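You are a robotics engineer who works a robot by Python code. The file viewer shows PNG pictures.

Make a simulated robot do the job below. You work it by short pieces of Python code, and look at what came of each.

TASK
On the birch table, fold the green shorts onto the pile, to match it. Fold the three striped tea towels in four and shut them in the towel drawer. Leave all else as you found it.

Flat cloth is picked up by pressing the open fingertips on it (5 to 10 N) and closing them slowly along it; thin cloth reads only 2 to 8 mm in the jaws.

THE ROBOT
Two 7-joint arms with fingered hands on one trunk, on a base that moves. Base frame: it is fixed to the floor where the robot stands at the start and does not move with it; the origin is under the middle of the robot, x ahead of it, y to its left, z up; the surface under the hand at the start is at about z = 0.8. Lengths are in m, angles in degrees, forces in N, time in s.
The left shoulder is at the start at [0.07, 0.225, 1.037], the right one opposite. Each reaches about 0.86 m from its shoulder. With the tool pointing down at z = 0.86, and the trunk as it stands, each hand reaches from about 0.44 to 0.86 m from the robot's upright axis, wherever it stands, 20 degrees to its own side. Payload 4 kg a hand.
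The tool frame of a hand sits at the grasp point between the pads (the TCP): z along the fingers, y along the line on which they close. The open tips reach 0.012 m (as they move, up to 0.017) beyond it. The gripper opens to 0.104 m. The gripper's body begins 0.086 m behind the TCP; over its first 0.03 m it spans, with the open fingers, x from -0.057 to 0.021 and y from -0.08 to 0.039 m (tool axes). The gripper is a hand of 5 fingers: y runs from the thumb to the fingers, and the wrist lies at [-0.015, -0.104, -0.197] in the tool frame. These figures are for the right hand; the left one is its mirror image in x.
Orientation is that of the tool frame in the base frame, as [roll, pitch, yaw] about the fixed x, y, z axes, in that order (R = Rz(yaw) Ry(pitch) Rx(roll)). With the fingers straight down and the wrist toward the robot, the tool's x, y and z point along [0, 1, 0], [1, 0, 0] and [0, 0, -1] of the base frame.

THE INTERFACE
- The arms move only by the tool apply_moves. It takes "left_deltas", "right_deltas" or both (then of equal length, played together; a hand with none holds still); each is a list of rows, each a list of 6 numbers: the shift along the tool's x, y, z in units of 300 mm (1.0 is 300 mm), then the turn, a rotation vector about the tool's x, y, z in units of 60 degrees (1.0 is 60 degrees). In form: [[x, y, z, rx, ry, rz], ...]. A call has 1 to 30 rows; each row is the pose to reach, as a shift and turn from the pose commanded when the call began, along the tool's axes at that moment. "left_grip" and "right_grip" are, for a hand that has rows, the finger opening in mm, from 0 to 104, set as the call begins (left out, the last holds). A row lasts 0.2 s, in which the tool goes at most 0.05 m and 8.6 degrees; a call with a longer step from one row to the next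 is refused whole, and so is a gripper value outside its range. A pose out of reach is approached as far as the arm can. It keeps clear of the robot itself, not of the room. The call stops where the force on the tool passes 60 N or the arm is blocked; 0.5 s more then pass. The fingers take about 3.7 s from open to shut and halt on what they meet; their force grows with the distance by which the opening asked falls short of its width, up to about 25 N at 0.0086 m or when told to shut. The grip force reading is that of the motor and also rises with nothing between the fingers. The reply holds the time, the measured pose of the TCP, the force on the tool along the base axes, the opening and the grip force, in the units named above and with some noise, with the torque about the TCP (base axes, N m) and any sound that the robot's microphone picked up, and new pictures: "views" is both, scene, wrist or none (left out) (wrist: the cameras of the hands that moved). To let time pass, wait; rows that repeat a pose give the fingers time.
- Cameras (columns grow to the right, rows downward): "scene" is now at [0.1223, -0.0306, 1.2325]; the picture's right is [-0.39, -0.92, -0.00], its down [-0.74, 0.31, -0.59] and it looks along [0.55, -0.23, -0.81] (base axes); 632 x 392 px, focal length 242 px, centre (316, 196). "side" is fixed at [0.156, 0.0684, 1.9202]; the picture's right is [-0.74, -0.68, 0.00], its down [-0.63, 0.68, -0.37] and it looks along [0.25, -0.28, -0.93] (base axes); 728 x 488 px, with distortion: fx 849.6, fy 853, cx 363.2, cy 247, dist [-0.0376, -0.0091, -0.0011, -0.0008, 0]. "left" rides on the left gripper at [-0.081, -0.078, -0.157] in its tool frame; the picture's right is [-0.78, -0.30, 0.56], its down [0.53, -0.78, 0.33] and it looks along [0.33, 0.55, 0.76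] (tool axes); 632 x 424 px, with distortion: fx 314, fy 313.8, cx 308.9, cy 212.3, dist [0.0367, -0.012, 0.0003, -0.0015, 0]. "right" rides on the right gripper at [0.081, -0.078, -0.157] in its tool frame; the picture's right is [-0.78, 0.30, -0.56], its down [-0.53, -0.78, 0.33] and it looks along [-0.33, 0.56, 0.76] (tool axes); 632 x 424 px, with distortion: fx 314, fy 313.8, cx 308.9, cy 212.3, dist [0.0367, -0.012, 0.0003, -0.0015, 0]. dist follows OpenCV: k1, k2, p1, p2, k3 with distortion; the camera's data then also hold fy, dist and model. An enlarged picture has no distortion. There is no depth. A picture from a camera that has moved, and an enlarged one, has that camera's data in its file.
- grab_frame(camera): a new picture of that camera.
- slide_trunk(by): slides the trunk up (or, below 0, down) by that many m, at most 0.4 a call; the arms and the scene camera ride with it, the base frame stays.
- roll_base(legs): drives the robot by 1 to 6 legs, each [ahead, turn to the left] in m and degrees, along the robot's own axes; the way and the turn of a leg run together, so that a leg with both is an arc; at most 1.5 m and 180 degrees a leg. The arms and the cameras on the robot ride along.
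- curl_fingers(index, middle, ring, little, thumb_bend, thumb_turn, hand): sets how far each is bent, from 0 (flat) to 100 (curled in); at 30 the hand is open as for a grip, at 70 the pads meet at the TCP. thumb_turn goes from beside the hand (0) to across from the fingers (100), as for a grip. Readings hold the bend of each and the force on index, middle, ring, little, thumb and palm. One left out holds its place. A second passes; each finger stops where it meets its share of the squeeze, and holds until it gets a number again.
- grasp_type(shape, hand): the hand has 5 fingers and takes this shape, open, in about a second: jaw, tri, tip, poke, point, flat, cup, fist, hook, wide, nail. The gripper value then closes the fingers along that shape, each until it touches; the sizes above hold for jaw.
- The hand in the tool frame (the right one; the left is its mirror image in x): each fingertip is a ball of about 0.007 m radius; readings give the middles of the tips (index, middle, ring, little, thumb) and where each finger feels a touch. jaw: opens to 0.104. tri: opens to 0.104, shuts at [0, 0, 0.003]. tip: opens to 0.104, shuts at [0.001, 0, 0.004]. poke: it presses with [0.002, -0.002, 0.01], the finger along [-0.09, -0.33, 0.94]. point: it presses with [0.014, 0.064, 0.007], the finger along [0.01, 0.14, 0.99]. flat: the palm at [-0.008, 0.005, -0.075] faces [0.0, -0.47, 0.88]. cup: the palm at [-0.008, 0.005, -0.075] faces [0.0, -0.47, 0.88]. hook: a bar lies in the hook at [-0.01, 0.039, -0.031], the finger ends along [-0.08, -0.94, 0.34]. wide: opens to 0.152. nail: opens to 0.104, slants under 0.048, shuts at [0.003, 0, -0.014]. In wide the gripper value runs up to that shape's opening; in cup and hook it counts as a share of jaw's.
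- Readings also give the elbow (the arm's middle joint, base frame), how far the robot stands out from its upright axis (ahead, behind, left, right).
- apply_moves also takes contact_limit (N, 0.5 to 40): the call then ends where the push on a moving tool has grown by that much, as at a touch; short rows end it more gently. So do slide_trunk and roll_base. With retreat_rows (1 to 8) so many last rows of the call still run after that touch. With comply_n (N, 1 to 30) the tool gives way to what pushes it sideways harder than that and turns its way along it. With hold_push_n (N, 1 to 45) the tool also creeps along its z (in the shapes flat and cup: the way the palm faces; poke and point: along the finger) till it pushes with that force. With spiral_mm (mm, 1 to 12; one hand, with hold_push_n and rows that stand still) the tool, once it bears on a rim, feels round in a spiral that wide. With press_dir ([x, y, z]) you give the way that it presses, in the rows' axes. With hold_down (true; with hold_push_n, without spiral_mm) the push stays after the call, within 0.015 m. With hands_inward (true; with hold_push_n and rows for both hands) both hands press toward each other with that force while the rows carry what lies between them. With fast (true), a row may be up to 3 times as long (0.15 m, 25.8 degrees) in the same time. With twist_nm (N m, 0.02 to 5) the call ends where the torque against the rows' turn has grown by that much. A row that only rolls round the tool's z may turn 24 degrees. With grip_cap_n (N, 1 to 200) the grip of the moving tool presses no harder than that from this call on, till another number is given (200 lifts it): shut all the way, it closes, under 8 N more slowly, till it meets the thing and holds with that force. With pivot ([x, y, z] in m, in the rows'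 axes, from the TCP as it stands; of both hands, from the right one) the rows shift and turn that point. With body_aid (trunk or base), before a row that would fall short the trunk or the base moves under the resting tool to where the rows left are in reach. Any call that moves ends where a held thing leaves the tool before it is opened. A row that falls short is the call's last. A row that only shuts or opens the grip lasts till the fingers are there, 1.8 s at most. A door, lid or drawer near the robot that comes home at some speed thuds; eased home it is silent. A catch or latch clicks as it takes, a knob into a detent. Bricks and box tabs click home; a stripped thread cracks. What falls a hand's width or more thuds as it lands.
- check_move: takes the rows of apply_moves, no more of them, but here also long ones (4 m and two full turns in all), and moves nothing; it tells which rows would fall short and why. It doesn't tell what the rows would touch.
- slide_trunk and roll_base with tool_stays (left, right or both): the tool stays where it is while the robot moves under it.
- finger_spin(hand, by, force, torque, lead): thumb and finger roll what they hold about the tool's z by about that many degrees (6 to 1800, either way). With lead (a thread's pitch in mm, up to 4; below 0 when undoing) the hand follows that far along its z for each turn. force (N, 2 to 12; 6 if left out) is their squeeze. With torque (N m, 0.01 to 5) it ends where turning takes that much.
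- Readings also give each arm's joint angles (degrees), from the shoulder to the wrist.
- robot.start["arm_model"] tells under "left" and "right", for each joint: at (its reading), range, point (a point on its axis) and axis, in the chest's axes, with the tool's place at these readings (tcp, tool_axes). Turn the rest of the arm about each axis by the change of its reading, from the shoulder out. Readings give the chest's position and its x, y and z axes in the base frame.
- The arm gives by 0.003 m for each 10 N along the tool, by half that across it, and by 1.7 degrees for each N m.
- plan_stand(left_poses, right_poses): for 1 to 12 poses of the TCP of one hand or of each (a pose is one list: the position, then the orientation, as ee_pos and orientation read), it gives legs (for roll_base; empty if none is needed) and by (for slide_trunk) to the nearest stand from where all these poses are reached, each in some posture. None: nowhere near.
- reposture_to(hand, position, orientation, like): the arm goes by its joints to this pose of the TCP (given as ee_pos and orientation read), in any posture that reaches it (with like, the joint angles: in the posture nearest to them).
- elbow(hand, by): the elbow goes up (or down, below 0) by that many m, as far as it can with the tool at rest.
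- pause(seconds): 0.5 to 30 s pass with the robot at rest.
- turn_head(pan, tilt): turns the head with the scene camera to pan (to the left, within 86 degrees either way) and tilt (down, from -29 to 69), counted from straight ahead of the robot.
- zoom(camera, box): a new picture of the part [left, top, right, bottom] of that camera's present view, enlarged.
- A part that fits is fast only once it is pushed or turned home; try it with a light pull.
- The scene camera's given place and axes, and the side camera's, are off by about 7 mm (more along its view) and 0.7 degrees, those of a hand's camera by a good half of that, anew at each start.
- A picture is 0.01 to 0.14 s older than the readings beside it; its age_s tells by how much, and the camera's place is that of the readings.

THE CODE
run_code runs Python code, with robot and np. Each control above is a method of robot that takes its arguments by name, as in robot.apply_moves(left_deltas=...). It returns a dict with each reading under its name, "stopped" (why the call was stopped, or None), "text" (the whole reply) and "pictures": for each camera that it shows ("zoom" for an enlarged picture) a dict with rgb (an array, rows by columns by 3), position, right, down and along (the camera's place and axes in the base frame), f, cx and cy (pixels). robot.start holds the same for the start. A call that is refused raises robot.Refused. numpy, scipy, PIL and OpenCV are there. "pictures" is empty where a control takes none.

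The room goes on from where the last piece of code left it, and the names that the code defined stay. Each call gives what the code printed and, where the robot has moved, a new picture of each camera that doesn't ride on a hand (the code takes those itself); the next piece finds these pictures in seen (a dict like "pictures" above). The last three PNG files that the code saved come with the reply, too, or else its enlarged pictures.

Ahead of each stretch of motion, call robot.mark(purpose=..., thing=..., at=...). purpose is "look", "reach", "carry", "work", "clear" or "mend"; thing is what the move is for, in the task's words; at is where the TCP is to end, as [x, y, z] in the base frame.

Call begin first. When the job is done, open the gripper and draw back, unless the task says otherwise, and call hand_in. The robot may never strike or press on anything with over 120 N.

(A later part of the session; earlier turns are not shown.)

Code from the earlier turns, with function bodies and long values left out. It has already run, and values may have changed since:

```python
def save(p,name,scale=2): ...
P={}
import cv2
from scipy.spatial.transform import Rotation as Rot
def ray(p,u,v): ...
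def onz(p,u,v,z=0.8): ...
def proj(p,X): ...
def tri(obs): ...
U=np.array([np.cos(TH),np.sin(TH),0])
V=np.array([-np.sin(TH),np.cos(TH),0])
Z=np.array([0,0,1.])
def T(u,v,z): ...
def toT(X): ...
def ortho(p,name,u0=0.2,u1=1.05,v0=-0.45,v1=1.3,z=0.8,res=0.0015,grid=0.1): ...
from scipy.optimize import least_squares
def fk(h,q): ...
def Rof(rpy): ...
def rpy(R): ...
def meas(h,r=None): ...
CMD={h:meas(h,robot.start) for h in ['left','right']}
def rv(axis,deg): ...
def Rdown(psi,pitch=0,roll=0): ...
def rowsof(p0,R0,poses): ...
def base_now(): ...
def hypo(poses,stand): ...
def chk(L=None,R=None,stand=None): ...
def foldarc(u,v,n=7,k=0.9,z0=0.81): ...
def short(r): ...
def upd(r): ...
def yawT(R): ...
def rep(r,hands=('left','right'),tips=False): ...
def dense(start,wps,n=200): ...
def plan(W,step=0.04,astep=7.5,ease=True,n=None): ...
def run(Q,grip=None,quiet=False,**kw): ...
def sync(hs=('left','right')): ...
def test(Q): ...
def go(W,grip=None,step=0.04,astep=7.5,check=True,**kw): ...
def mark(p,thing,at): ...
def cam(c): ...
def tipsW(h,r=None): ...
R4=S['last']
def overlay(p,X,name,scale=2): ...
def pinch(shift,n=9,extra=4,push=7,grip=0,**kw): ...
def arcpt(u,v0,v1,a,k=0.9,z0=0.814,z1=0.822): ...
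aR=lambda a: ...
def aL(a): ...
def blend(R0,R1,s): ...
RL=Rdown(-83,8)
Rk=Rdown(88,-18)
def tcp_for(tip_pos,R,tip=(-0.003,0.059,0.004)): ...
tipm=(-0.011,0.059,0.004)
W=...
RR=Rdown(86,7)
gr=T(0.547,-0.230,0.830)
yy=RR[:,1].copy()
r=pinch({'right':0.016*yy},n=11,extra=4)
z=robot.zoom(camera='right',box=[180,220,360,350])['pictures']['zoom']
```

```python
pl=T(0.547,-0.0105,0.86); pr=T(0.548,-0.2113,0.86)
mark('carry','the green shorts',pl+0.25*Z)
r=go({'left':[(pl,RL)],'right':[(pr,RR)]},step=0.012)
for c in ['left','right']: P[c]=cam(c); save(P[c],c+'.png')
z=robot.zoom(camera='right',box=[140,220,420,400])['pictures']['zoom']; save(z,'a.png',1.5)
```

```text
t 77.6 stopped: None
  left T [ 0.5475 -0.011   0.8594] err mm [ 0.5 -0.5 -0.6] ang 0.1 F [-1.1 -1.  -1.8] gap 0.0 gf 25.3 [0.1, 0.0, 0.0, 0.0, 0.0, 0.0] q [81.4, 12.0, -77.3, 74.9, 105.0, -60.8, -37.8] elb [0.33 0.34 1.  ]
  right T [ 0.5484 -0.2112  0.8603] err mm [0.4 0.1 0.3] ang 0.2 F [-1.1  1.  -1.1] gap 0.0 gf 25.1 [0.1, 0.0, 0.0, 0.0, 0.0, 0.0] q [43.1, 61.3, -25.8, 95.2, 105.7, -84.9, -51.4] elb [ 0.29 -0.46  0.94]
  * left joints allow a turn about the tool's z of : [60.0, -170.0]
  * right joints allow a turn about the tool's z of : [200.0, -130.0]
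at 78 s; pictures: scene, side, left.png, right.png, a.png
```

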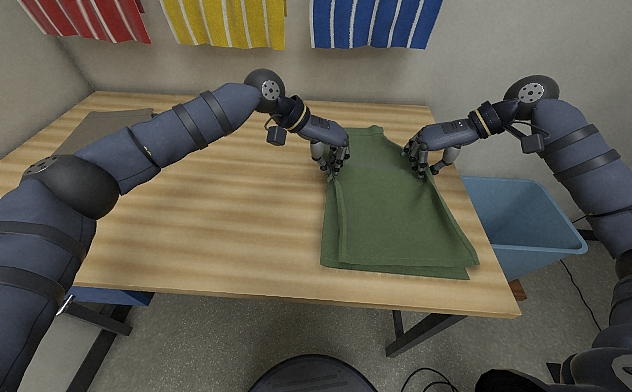

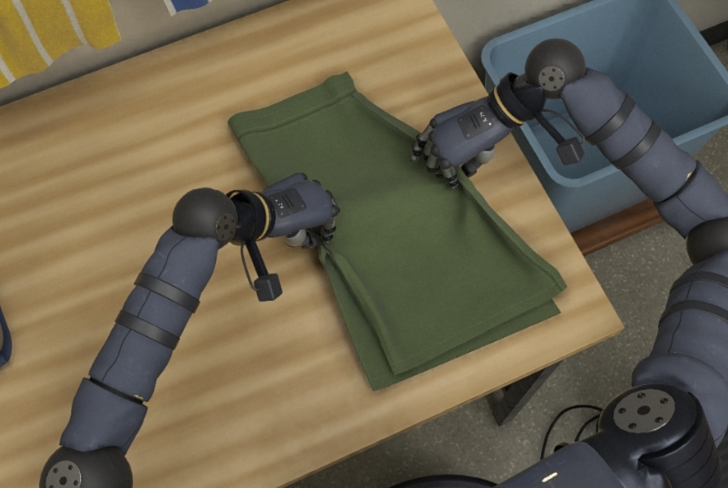

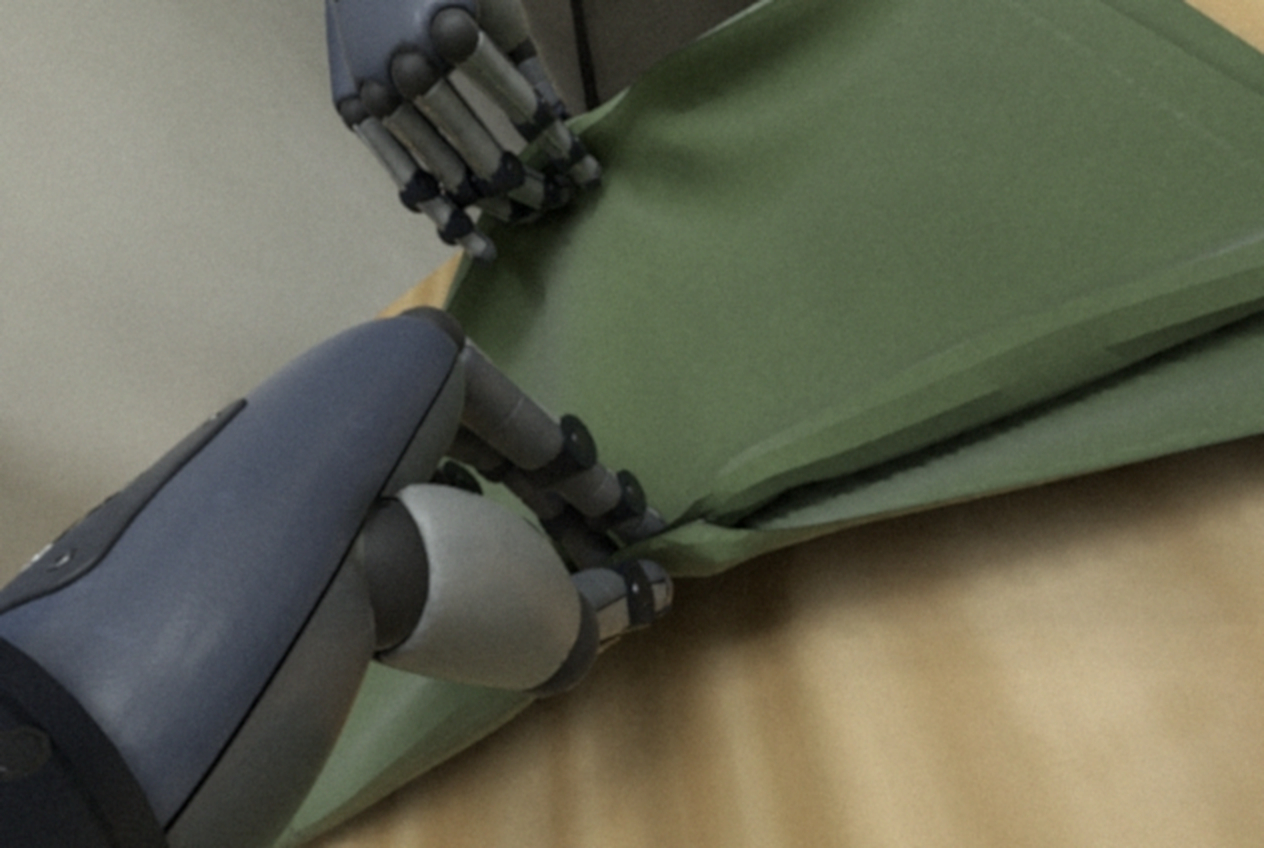

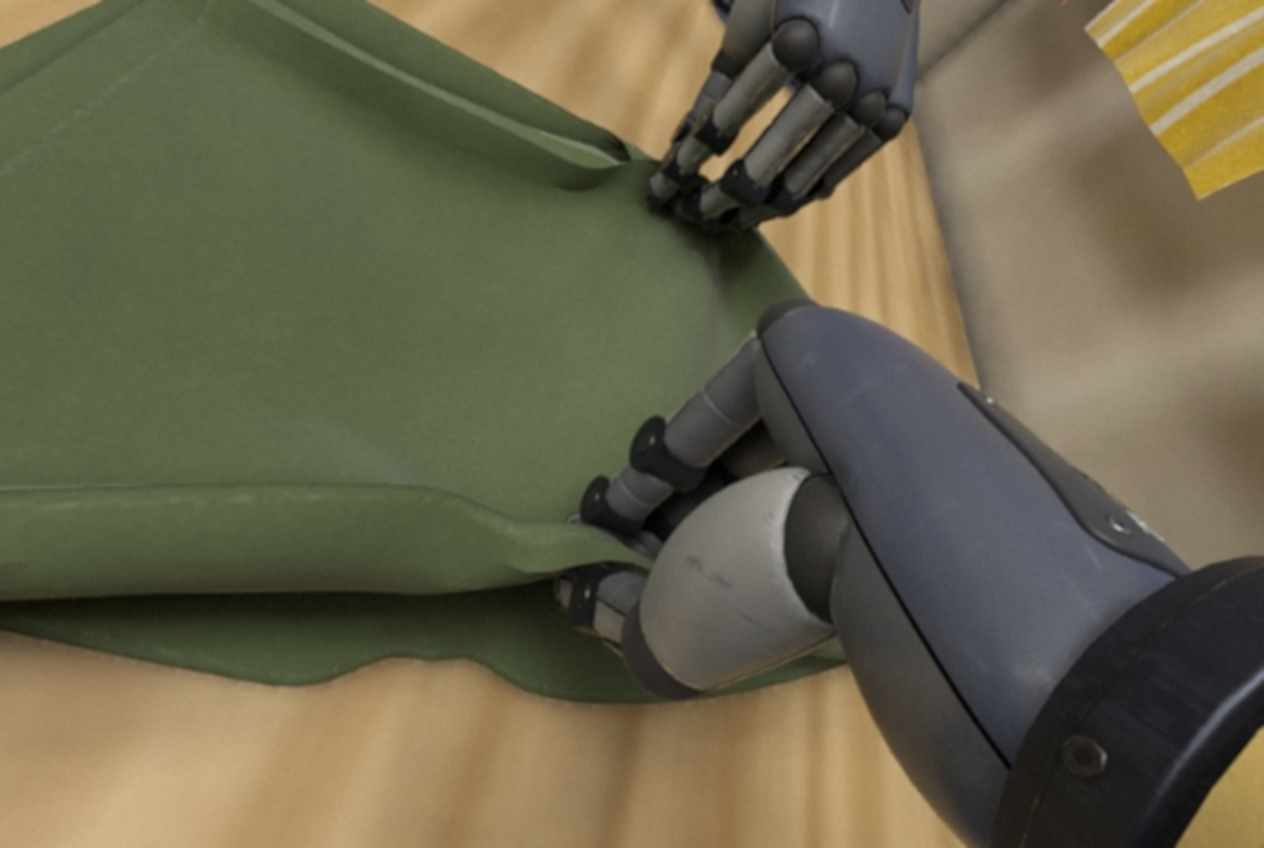

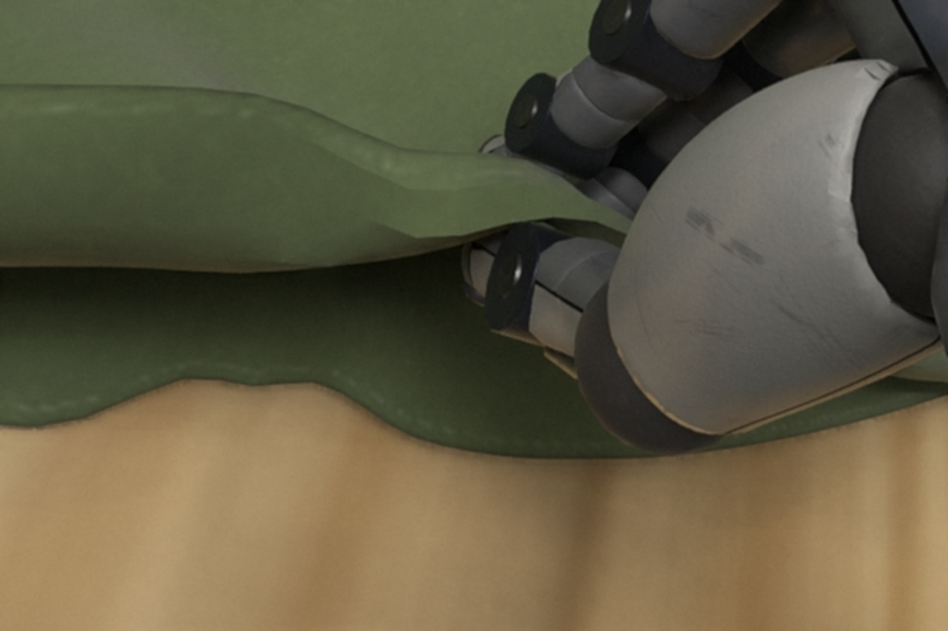

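```python
for uv in [(300,686),(400,657),(470,660),(560,698),(640,702)]: print(toT(onz(P['right'],uv[0]/2,uv[1]/2,0.803)))
RR=Rdown(88,3.5)
mark('mend','the green shorts',T(0.55,-0.218,0.815))
r=go({'right':[(T(0.55,-0.208,0.832),RR)]},step=0.012,quiet=True)
p0=CMD['right'][0]; p1=T(0.553,-0.2165,0.828)
r=run({'right':[(p0+(p1-p0)*min(1,(i+1)/9),RR) for i in range(10)]},{'right':64},quiet=True)
rep(r,['right'],tips=True)
P['right']=cam('right'); save(P['right'],'right.png')
```

```text
[ 0.4928 -0.2638  0.803 ]
[ 0.516  -0.2481  0.803 ]
[ 0.538  -0.2416  0.803 ]
[ 0.5741 -0.2427  0.803 ]
[ 0.6083 -0.2337  0.803 ]
t 81.1 stopped: None
  right T [ 0.5528 -0.2162  0.8279] err mm [-0.2  0.3 -0.1] ang 0.5 F [-0.4  1.8 -0.5] gap 0.0646 gf 0.0 [0.1, 0.0, 0.0, 0.1, 0.0, 0.0] q [42.5, 59.7, -28.2, 93.1, 102.2, -85.6, -54.9] elb [ 0.29 -0.46  0.93]
    tips [[np.float64(0.549), np.float64(-0.177), np.float64(0.827)], [np.float64(0.565), np.float64(-0.178), np.float64(0.826)], [np.float64(0.582), np.float64(-0.177), np.float64(0.831)], [np.float64(0.597), np.float64(-0.178), np.float64(0.842)], [np.float64(0.551), np.float64(-0.255), np.float64(0.823)]]
  * right joints allow a turn about the tool's z of : [200.0, -130.0]
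at 81 s; pictures: scene, side, right.png
```

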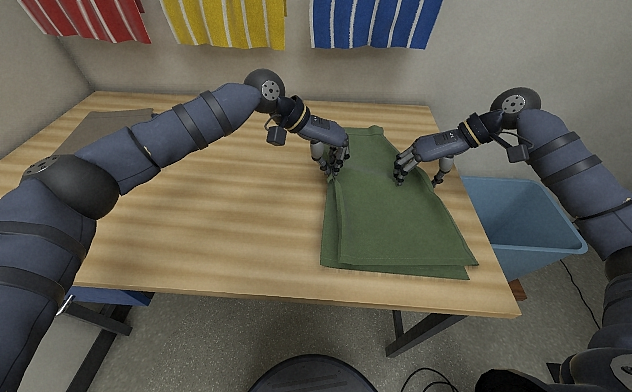

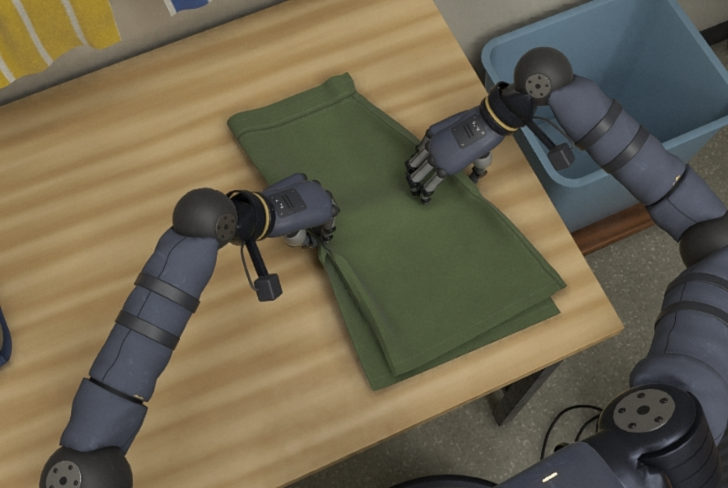

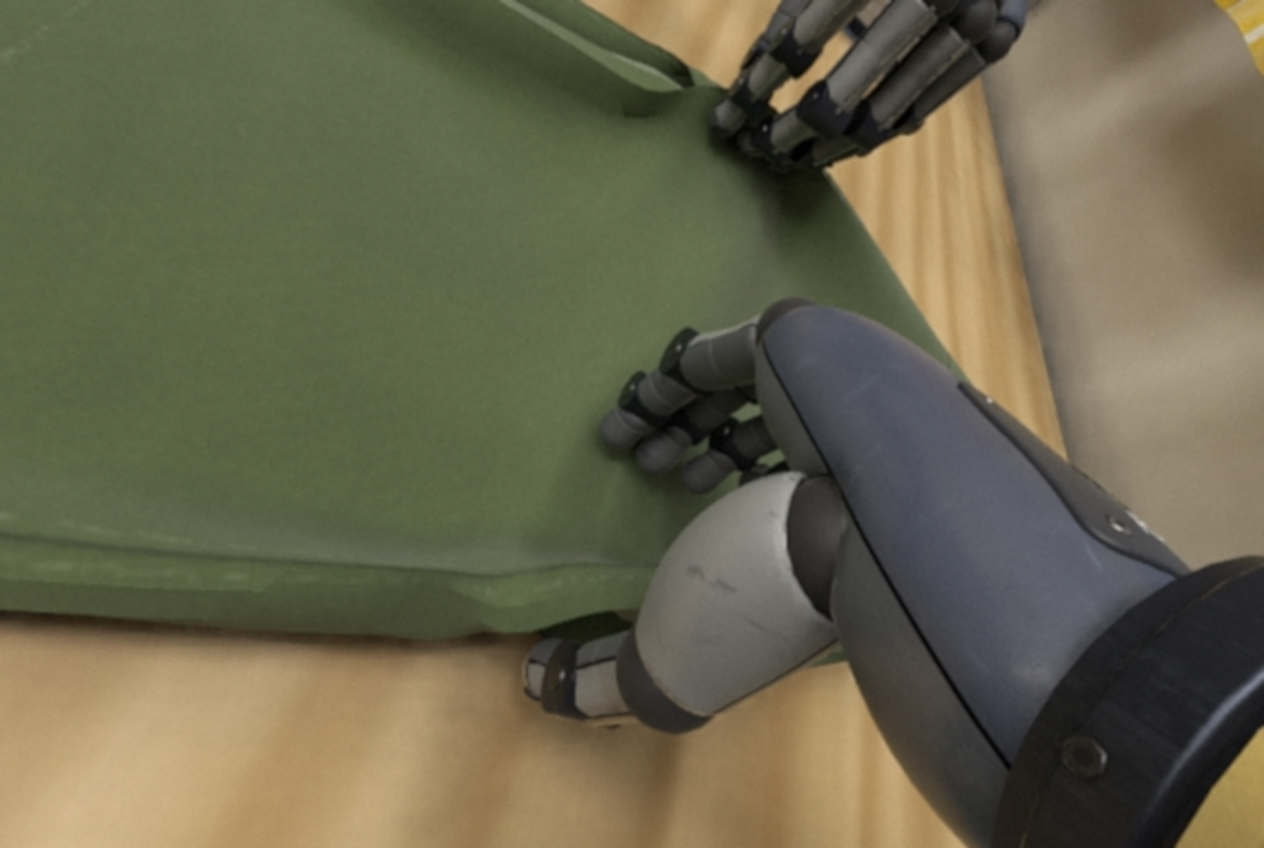

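```python
p0=CMD['right'][0]
r=run({'right':[(p0-0.005*V*min(1,(i+1)/2),RR) for i in range(11)]},hold_push_n=9,quiet=True)
rep(r,['right'],tips=True)
P['right']=cam('right'); save(P['right'],'right.png')
```

```text
t 83.8 stopped: None
  right T [ 0.5534 -0.2205  0.8141] err mm [ 0.2 -0.5  4.6] ang 0.0 F [0.5 0.4 9.9] gap 0.0637 gf 0.0 [0.0, 0.0, 0.0, 0.0, 8.2, 0.0] q [40.8, 59.8, -28.2, 92.4, 101.6, -84.5, -56.7] elb [ 0.29 -0.46  0.92]
    tips [[np.float64(0.549), np.float64(-0.182), np.float64(0.813)], [np.float64(0.566), np.float64(-0.182), np.float64(0.812)], [np.float64(0.583), np.float64(-0.182), np.float64(0.817)], [np.float64(0.598), np.float64(-0.183), np.float64(0.828)], [np.float64(0.552), np.float64(-0.26), np.float64(0.809)]]
  * left_mean force : [-1.45, -0.26, -1.46]
  * right_mean force : [0.31, 0.34, 7.28]
  * right_touch : [None, None, None, None, [0.0035, -0.0454, 0.0114]]
  * right joints allow a turn about the tool's z of : [200.0, -130.0]
at 84 s; pictures: scene, side, right.png
```

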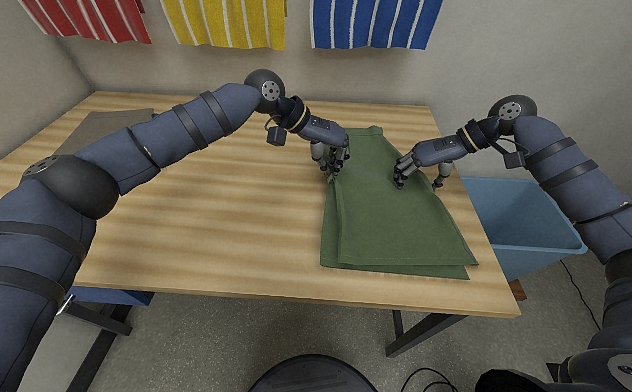

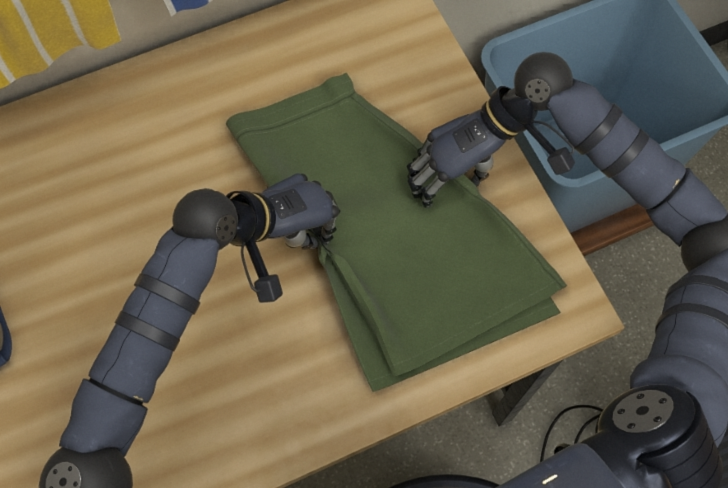

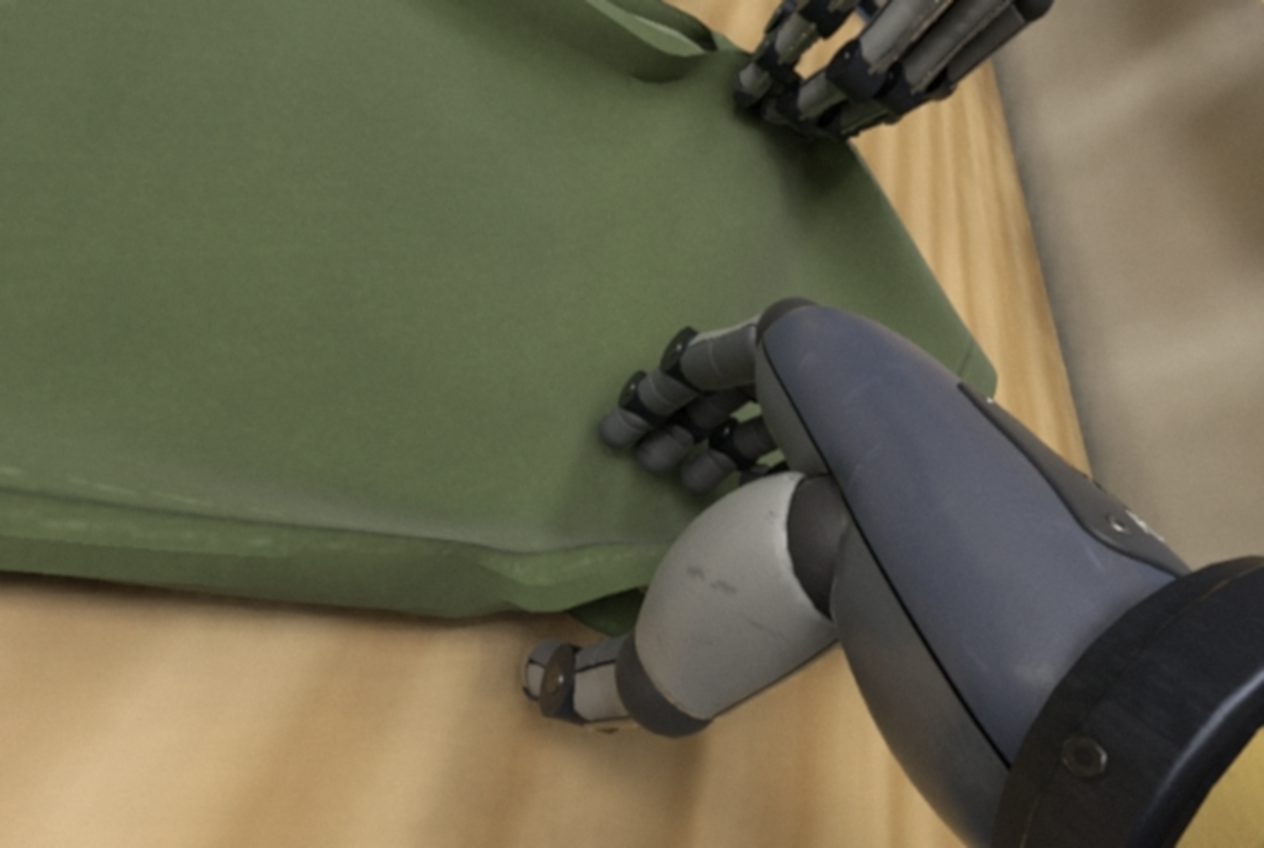

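```python
p0=CMD['right'][0]; R0=CMD['right'][1]; RR=Rdown(88,2.5)
Q={'right':[(p0+0.035*V*min(1,(i+1)/13),blend(R0,RR,(i+1)/2)) for i in range(18)]}
mark('mend','the green shorts',Q['right'][-1][0])
r=run(Q,{'right':0},hold_push_n=9)
print(r['right_fingertips'])
P['right']=cam('right'); save(P['right'],'right.png')
z=robot.zoom(camera='right',box=[180,220,400,390])['pictures']['zoom']; save(z,'a.png',1.5)
```

```text
t 87.9 stopped: None
  right T [ 0.5532 -0.1849  0.8158] err mm [0.  0.2 6.3] ang 0.5 F [-0.1  0.5  9.3] gap 0.0 gf 25.0 [0.1, 0.1, 0.0, 0.0, 0.0, 0.1] q [43.2, 56.1, -30.4, 94.6, 98.3, -84.1, -51.8] elb [ 0.3  -0.44  0.92]
  * left_mean force : [-1.46, -0.21, -1.51]
  * right_mean force : [0.05, -0.77, 8.77]
  * right joints allow a turn about the tool's z of : [200.0, -130.0]
[[0.008, 0.0052, 0.0043], [-0.0129, 0.0039, 0.0039], [-0.0267, -0.0005, -0.0002], [-0.0414, 0.0006, -0.0118], [-0.0004, -0.0155, 0.0035]]
at 88 s; pictures: scene, side, right.png, a.png
```

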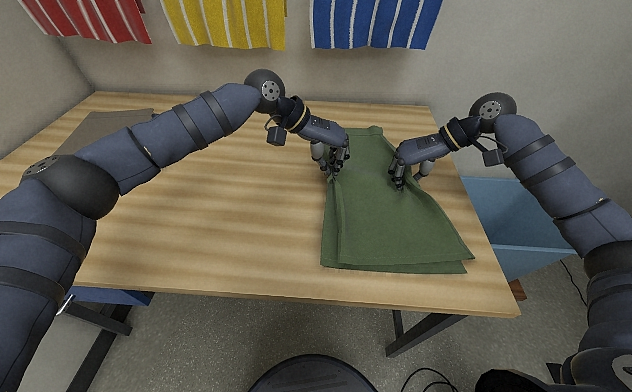

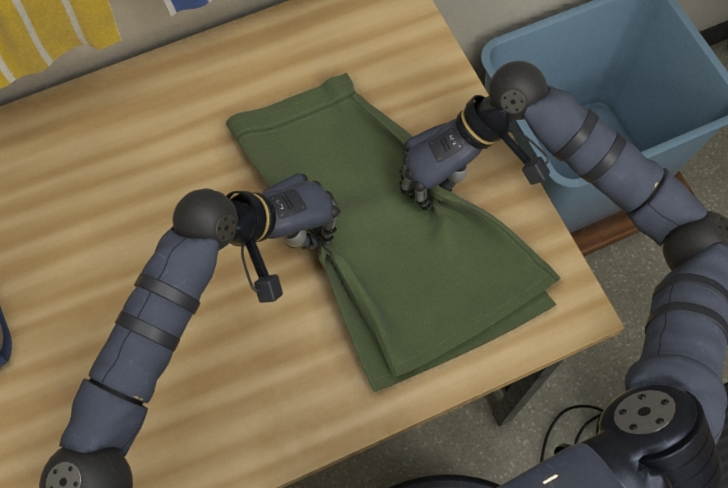

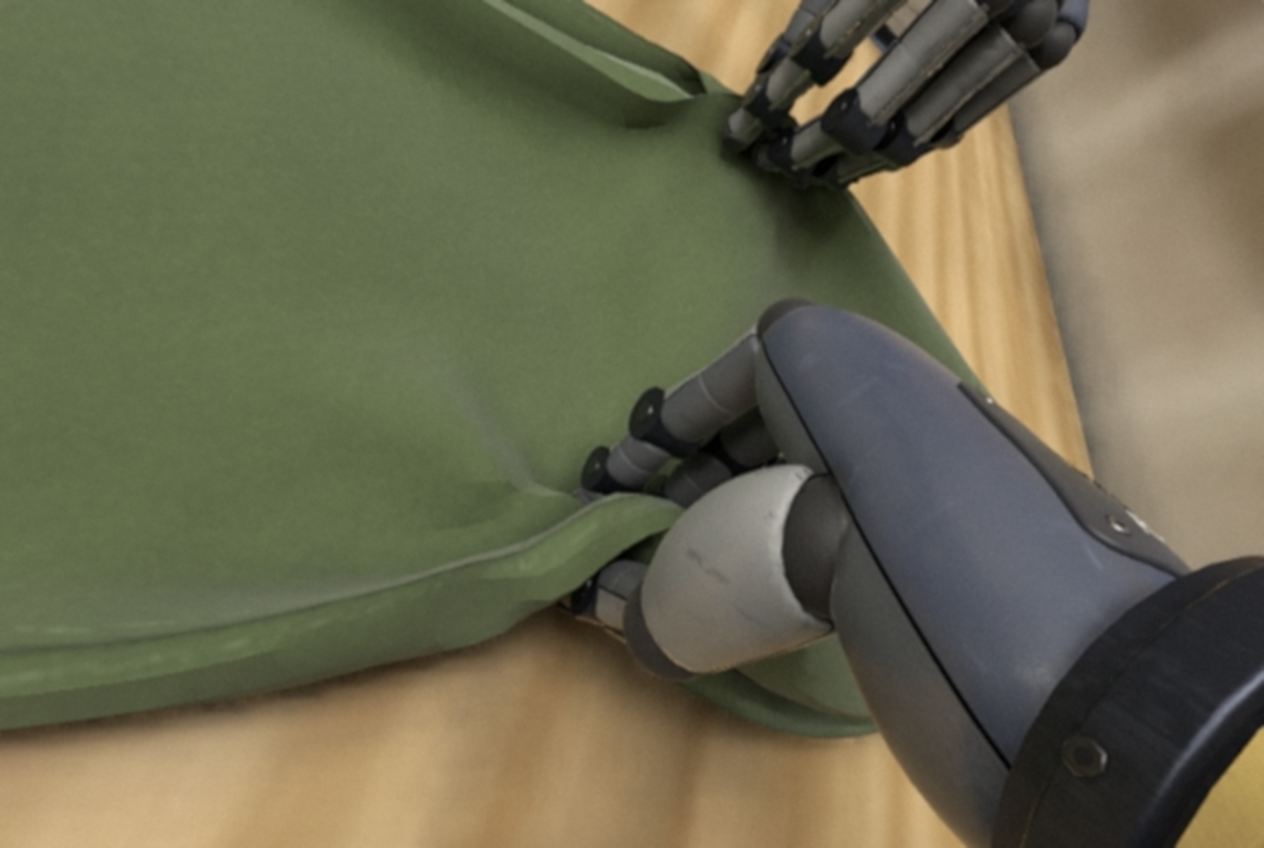

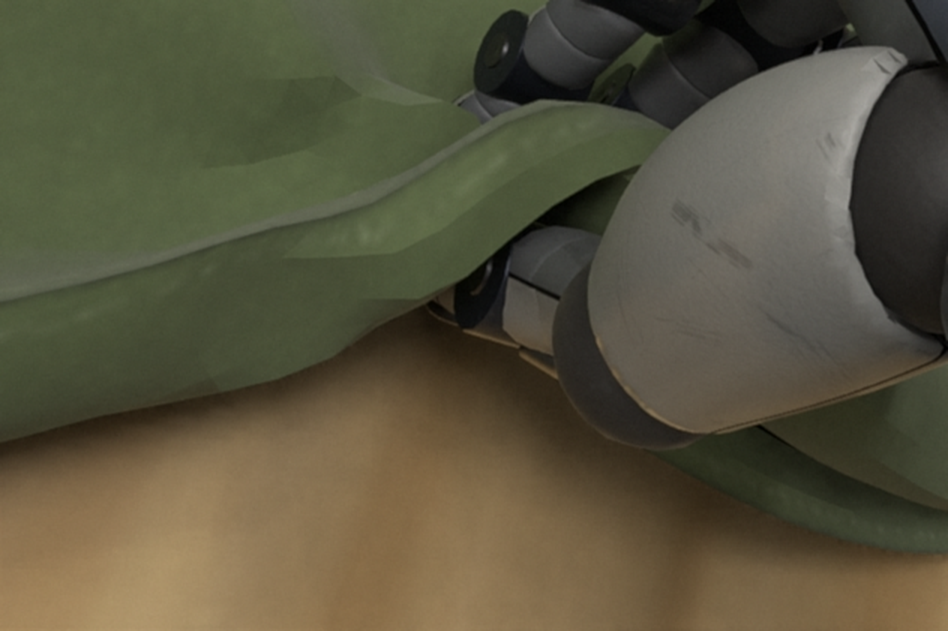

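```python
pl=T(0.548,-0.0105,0.885); pr=T(0.550,-0.190,0.885)
mark('carry','the green shorts',pl+0.22*Z)
r=go({'left':[(pl,RL)],'right':[(pr,Rdown(86,6))]},step=0.014)
print(r['right_fingertips'])
for c in ['left','right']: P[c]=cam(c); save(P[c],c+'.png')
```

```text
t 89.7 stopped: None
  left T [ 0.5482 -0.0106  0.8842] err mm [ 0.2 -0.1 -0.8] ang 0.1 F [-0.2  0.1 -0.8] gap 0.0 gf 25.4 [0.0, 0.0, 0.1, 0.1, 0.0, 0.0] q [83.4, 11.8, -75.9, 74.7, 105.7, -62.9, -36.6] elb [0.34 0.34 1.01]
  right T [ 0.5508 -0.1894  0.8848] err mm [ 0.8  0.6 -0.2] ang 0.8 F [-0.2  0.1 -2. ] gap 0.0 gf 24.8 [0.0, 0.0, 0.0, 0.0, 0.0, 0.0] q [49.2, 57.3, -27.1, 95.4, 103.0, -89.2, -46.1] elb [ 0.31 -0.45  0.94]
  * left joints allow a turn about the tool's z of : [60.0, -170.0]
  * right joints allow a turn about the tool's z of : [200.0, -130.0]
[[0.0064, 0.0063, 0.0044], [-0.0113, 0.0042, 0.0064], [-0.0282, 0.0003, 0.0016], [-0.0414, 0.0006, -0.0118], [0.002, -0.0124, 0.0038]]
at 90 s; pictures: scene, side, left.png, right.png
```

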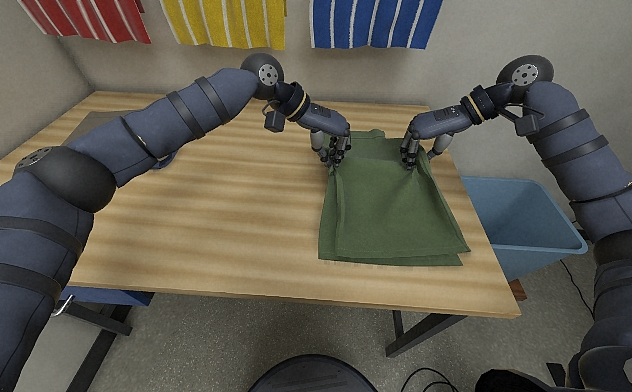

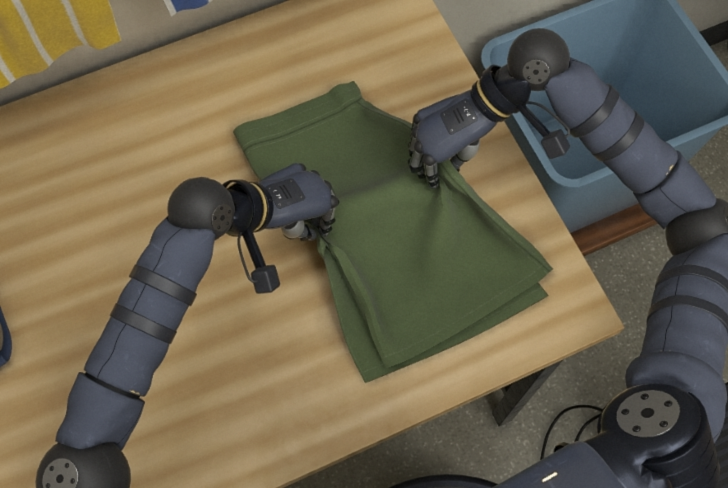

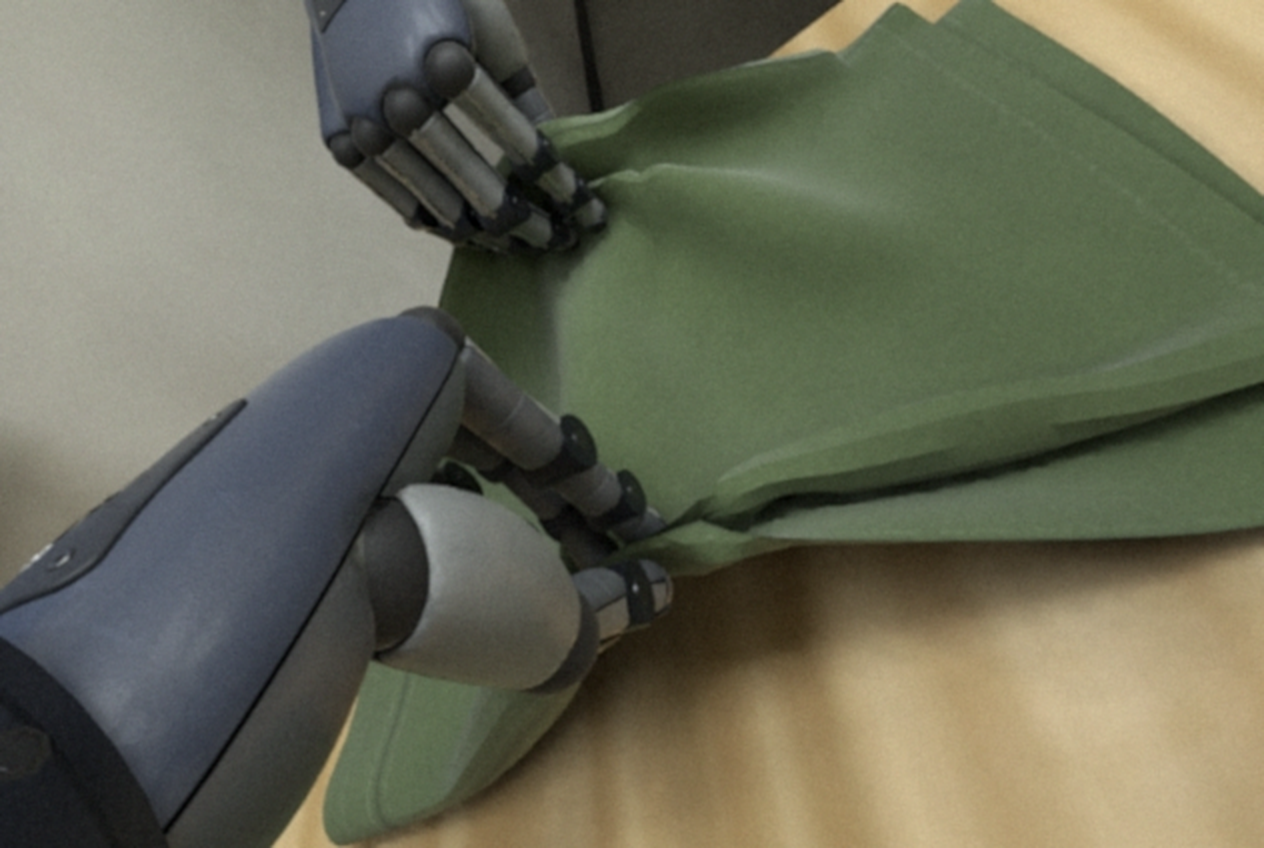

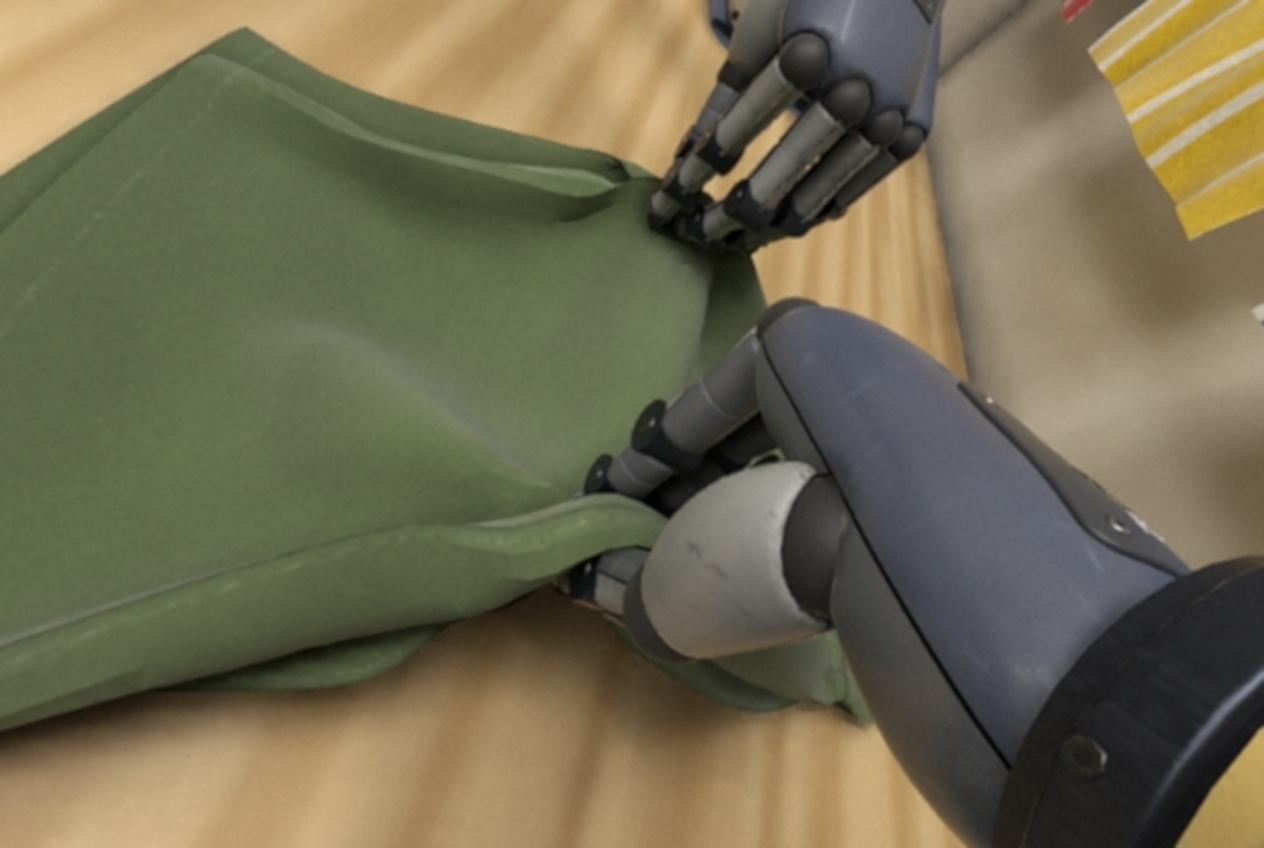

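```python
from scipy import ndimage as ndi
def greenmask(p,s=3):
    im=cv2.resize(np.asarray(p['rgb']).astype(np.uint8),None,fx=s,fy=s,interpolation=cv2.INTER_CUBIC).astype(float)
    im=cv2.GaussianBlur(im,(0,0),1.5)
    m=(im[...,1]>im[...,0]*1.0)&(im[...,1]>im[...,2]*1.15)
    wood=(im[...,0]>im[...,1]*1.12)&(im[...,1]>im[...,2]*1.25)&(im[...,0]>110)
    lab,n=ndi.label(m); m=lab==(np.argmax(np.bincount(lab.ravel())[1:])+1)
    return m,wood
def edgepts(p,s=3):
    m,wood=greenmask(p,s); e=m&~ndi.binary_erosion(m)&ndi.binary_dilation(wood,iterations=5)
    v,u=np.nonzero(e); return np.stack([(u+0.5)/s-0.5,(v+0.5)/s-0.5],1)
def corr(p,x):
    q=dict(p); B=np.stack([p['right'],p['down'],p['along']],1); Bn=B@Rot.from_rotvec(x[3:]).as_matrix()
    q['position']=np.array(p['position'])+B@x[:3]; q['right'],q['down'],q['along']=Bn.T; return q
def onzN(p,uv,z):
    fy=p.get('fy',p['f'])
    if 'dist' in p:
        K=np.array([[p['f'],0,p['cx']],[0,fy,p['cy']],[0,0,1]],float); xy=cv2.undistortPoints(uv.reshape(-1,1,2).astype(float),K,np.array(p['dist'],float))[:,0]
    else: xy=np.stack([(uv[:,0]-p['cx'])/p['f'],(uv[:,1]-p['cy'])/fy],1)
    d=xy[:,:1]*p['right']+xy[:,1:]*p['down']+p['along']; o=np.array(p['position']); return o+d*((z-o[2])/d[:,2:])
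from scipy.spatial import cKDTree
imgs=[('side0',2),('side4',2),('s0',0),('s1',0),('s2',0),('s3',0),('s4',0),('left0',1),('l4',1),('right0',3),('r4',3)]
E={k:edgepts(P[k]) for k,_ in imgs}
rng=np.random.default_rng(0)
Es={k:E[k][rng.choice(len(E[k]),min(250,len(E[k])),replace=False)] for k in E}
sig=np.array([[.005,.005,.008,.012,.012,.012],[.003,.003,.004,.007,.007,.007]])[[0,1,0,1]]
tipobs=[('l4',1,tipsW('left',R4)[:3],np.array([(612,449),(574,480),(530,497)])/2-0.25),('r4',3,tipsW('right',R4)[:3],np.array([(614,446),(654,470),(697,490)])/2-0.25)]
def res(x):
    x=x.reshape(4,6); out=[(x/sig).ravel()]
    ref=np.vstack([onzN(corr(P[k],x[c]),E[k],0.803) for k,c in imgs if k in('side0','side4')]+[onzN(corr(P['s4'],x[0]),E['s4'],0.803)][:0])
    tr=cKDTree(ref[:,:2])
    for k,c in imgs[2:]:
        X=onzN(corr(P[k],x[c]),Es[k],0.803); ok=keep[k]
        d=tr.query(X[ok,:2])[0]; out.append(d/0.002*0.3)
    for k,c,X,uv in tipobs: out.append(((proj(corr(P[k],x[c]),X)-uv)/1.0).ravel())
    return np.concatenate(out)
keep={}
for k,c in imgs[2:]:
    X=np.array([toT(a) for a in onzN(P[k],Es[k],0.803)]); keep[k]=~((X[:,0]<0.37)&(X[:,1]>0.24))
sol=least_squares(res,np.zeros(24),loss='soft_l1',x_scale=0.005,diff_step=None,jac='3-point')
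CAL=dict(zip(['scene','left','side','right'],sol.x.reshape(4,6)))
for k in CAL: print(k,CAL[k][:3]*1000,np.degrees(CAL[k][3:]))
print(np.sqrt(np.mean(res(np.zeros(24))**2)),np.sqrt(np.mean(sol.fun**2)),np.median(np.abs(sol.fun)))
zl,zp,r4=corr(P['zl0'],CAL['left']),corr(P['zp'],CAL['scene']),corr(P['r4'],CAL['right'])
for k,o in {'waistR':[(zl,623/2,80/2),(zp,874/2,174/2),(r4,741/2,22/2)],'waistL':[(zl,312/2,326/2),(zp,383/2,140/2)],'hem1':[(zl,827/2,54/2),(zp,1083/2,285/2),(r4,666/2,81/2)],'hem2':[(zl,878/2,54/2),(zp,1127/2,314/2),(r4,644/2,97/2)],'hemblue':[(zl,937/2,102/2),(zp,1150/2,375/2),(r4,603/2,112/2)],'corner':[(zl,318/2,145/2),(corr(P['s2'],CAL['scene']),84,265)]}.items():
    X,e=tri(o); print(k,toT(X),np.round(e,4))
ortho(corr(P['s4'],CAL['scene']),'a.png',v1=1.0,res=0.0012,z=0.801)
```

```text
scene [ 4.2031 -3.1904 -0.8721] [ 0.2059  0.3669 -0.4427]
left [ 1.5024  0.6883 -3.6928] [ 0.4824 -0.0593 -1.0067]
side [-0.589  -0.2767 11.0876] [-0.0433  0.4163  1.2976]
right [  1.4579   1.8577 -16.8521] [ 0.4833 -0.0722  0.5692]
3.1764912648859887 2.337857691293171 0.3019063791893188
waistR [0.8157 0.5566 0.8385] [0.002  0.0084 0.007 ]
waistL [0.7885 0.7451 0.834 ] [0.0049 0.0049]
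hem1 [0.7715 0.4525 0.8333] [0.0031 0.0071 0.0046]
hem2 [0.7625 0.4323 0.8303] [0.0033 0.0068 0.0042]
hemblue [0.7528 0.4227 0.8139] [0.0034 0.0067 0.0043]
corner [0.9671 0.8694 0.8111] [0.0056 0.0056]
at 90 s; pictures: a.png
```

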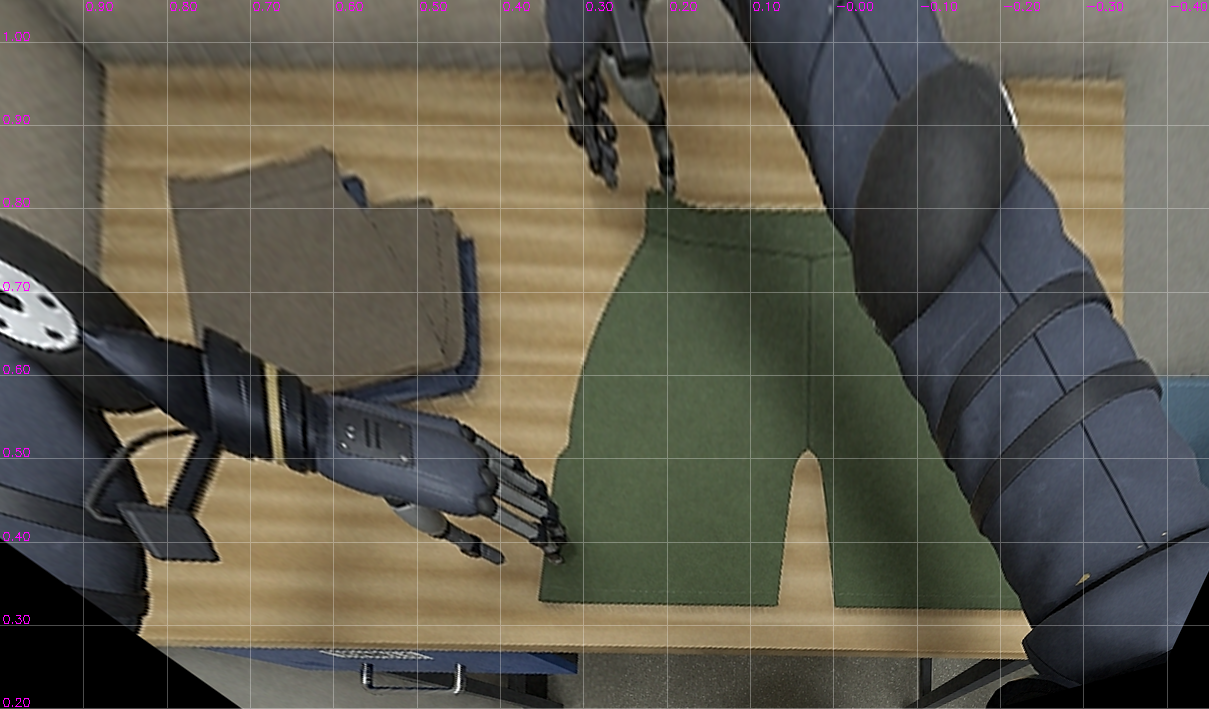

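```python
ref=np.vstack([onzN(P[k],E[k],0.803) for k in('side0','side4')]); tr=cKDTree(ref[:,:2])
def res1(x):
    out=[x/sig[0]*0.5]
    for k in ['s0','s1','s2','s4']:
        X=onzN(corr(P[k],x),E[k],0.803); Xt=X@np.stack([U,V,Z],1); ok=~((Xt[:,0]<0.40)&(Xt[:,1]>0.22))
        out.append(tr.query(X[ok][::8,:2])[0]/0.003)
    return np.concatenate(out)
s_=least_squares(res1,np.zeros(6),loss='cauchy',x_scale=0.005,jac='3-point'); print(s_.x[:3]*1000,np.degrees(s_.x[3:]),np.median(np.abs(s_.fun))*3)
CAL={'scene':s_.x}
def SC(p): return corr(p,CAL['scene'])
zl,zp,r4=P['zl0'],SC(P['zp']),P['r4']
for k,o in {'waistR':[(zl,623/2,80/2),(zp,874/2,174/2),(r4,741/2,22/2)],'waistL':[(zl,312/2,326/2),(zp,383/2,140/2)],'hem1':[(zl,827/2,54/2),(zp,1083/2,285/2),(r4,666/2,81/2)],'hem2':[(zl,878/2,54/2),(zp,1127/2,314/2),(r4,644/2,97/2)],'hemblue':[(zl,937/2,102/2),(zp,1150/2,375/2),(r4,603/2,112/2)],'corner':[(zl,318/2,145/2),(SC(P['s2']),84,265)]}.items():
    X,e=tri(o); print(k,toT(X),np.round(e,4))
ortho(SC(P['s4']),'a.png',v1=1.0,res=0.0012,z=0.801)
ortho(SC(P['s5']),'b.png',v1=1.0,res=0.0012,z=0.801)
```

```text
Traceback (most recent call last):
  File "code37", line 9, in <module>
    s_=least_squares(res1,np.zeros(6),loss='cauchy',x_scale=0.005,jac='3-point'); print(s_.x[:3]*1000,np.degrees(s_.x[3:]),np.median(np.abs(s_.fun))*3)
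ValueError: could not broadcast input array from shape (110,) into shape (109,)
at 90 s; pictures: none, as the robot has not moved
```

```python
EE={}
for k in ['s0','s1','s2','s4']:
    Xt=onzN(P[k],E[k],0.803)@np.stack([U,V,Z],1); EE[k]=E[k][~((Xt[:,0]<0.40)&(Xt[:,1]>0.22))][::8]
def res1(x):
    return np.concatenate([x/sig[0]*0.5]+[tr.query(onzN(corr(P[k],x),EE[k],0.803)[:,:2])[0]/0.003 for k in EE])
s_=least_squares(res1,np.zeros(6),loss='cauchy',x_scale=0.005,jac='3-point'); print(s_.x[:3]*1000,np.degrees(s_.x[3:]),np.median(np.abs(s_.fun))*3)
CAL={'scene':s_.x}
def SC(p): return corr(p,CAL['scene'])
zl,zp,r4=P['zl0'],SC(P['zp']),P['r4']
for k,o in {'waistR':[(zl,623/2,80/2),(zp,874/2,174/2),(r4,741/2,22/2)],'waistL':[(zl,312/2,326/2),(zp,383/2,140/2)],'hem1':[(zl,827/2,54/2),(zp,1083/2,285/2),(r4,666/2,81/2)],'hem2':[(zl,878/2,54/2),(zp,1127/2,314/2),(r4,644/2,97/2)],'hemblue':[(zl,937/2,102/2),(zp,1150/2,375/2),(r4,603/2,112/2)],'corner':[(zl,318/2,145/2),(SC(P['s2']),84,265)]}.items():
    X,e=tri(o); print(k,toT(X),np.round(e,4))
ortho(SC(P['s4']),'a.png',v1=1.0,res=0.0012,z=0.801)
ortho(SC(P['s5']),'b.png',v1=1.0,res=0.0012,z=0.801)
```

```text
[ 3.3417 -4.2304 -0.4458] [ 0.3438  0.015  -0.7625] 1.1483438622575484
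waistR [0.8352 0.5785 0.8223] [0.0055 0.0054 0.0023]
waistL [0.8381 0.8113 0.8033] [0.0049 0.0049]
hem1 [0.7873 0.4685 0.8186] [0.0051 0.0045 0.0008]
hem2 [0.7776 0.4472 0.8159] [0.0049 0.0044 0.0007]
hemblue [0.7672 0.437  0.7993] [0.0049 0.0042 0.0008]
corner [1.0115 0.9218 0.7838] [0.009 0.009]
at 90 s; pictures: a.png, b.png
```

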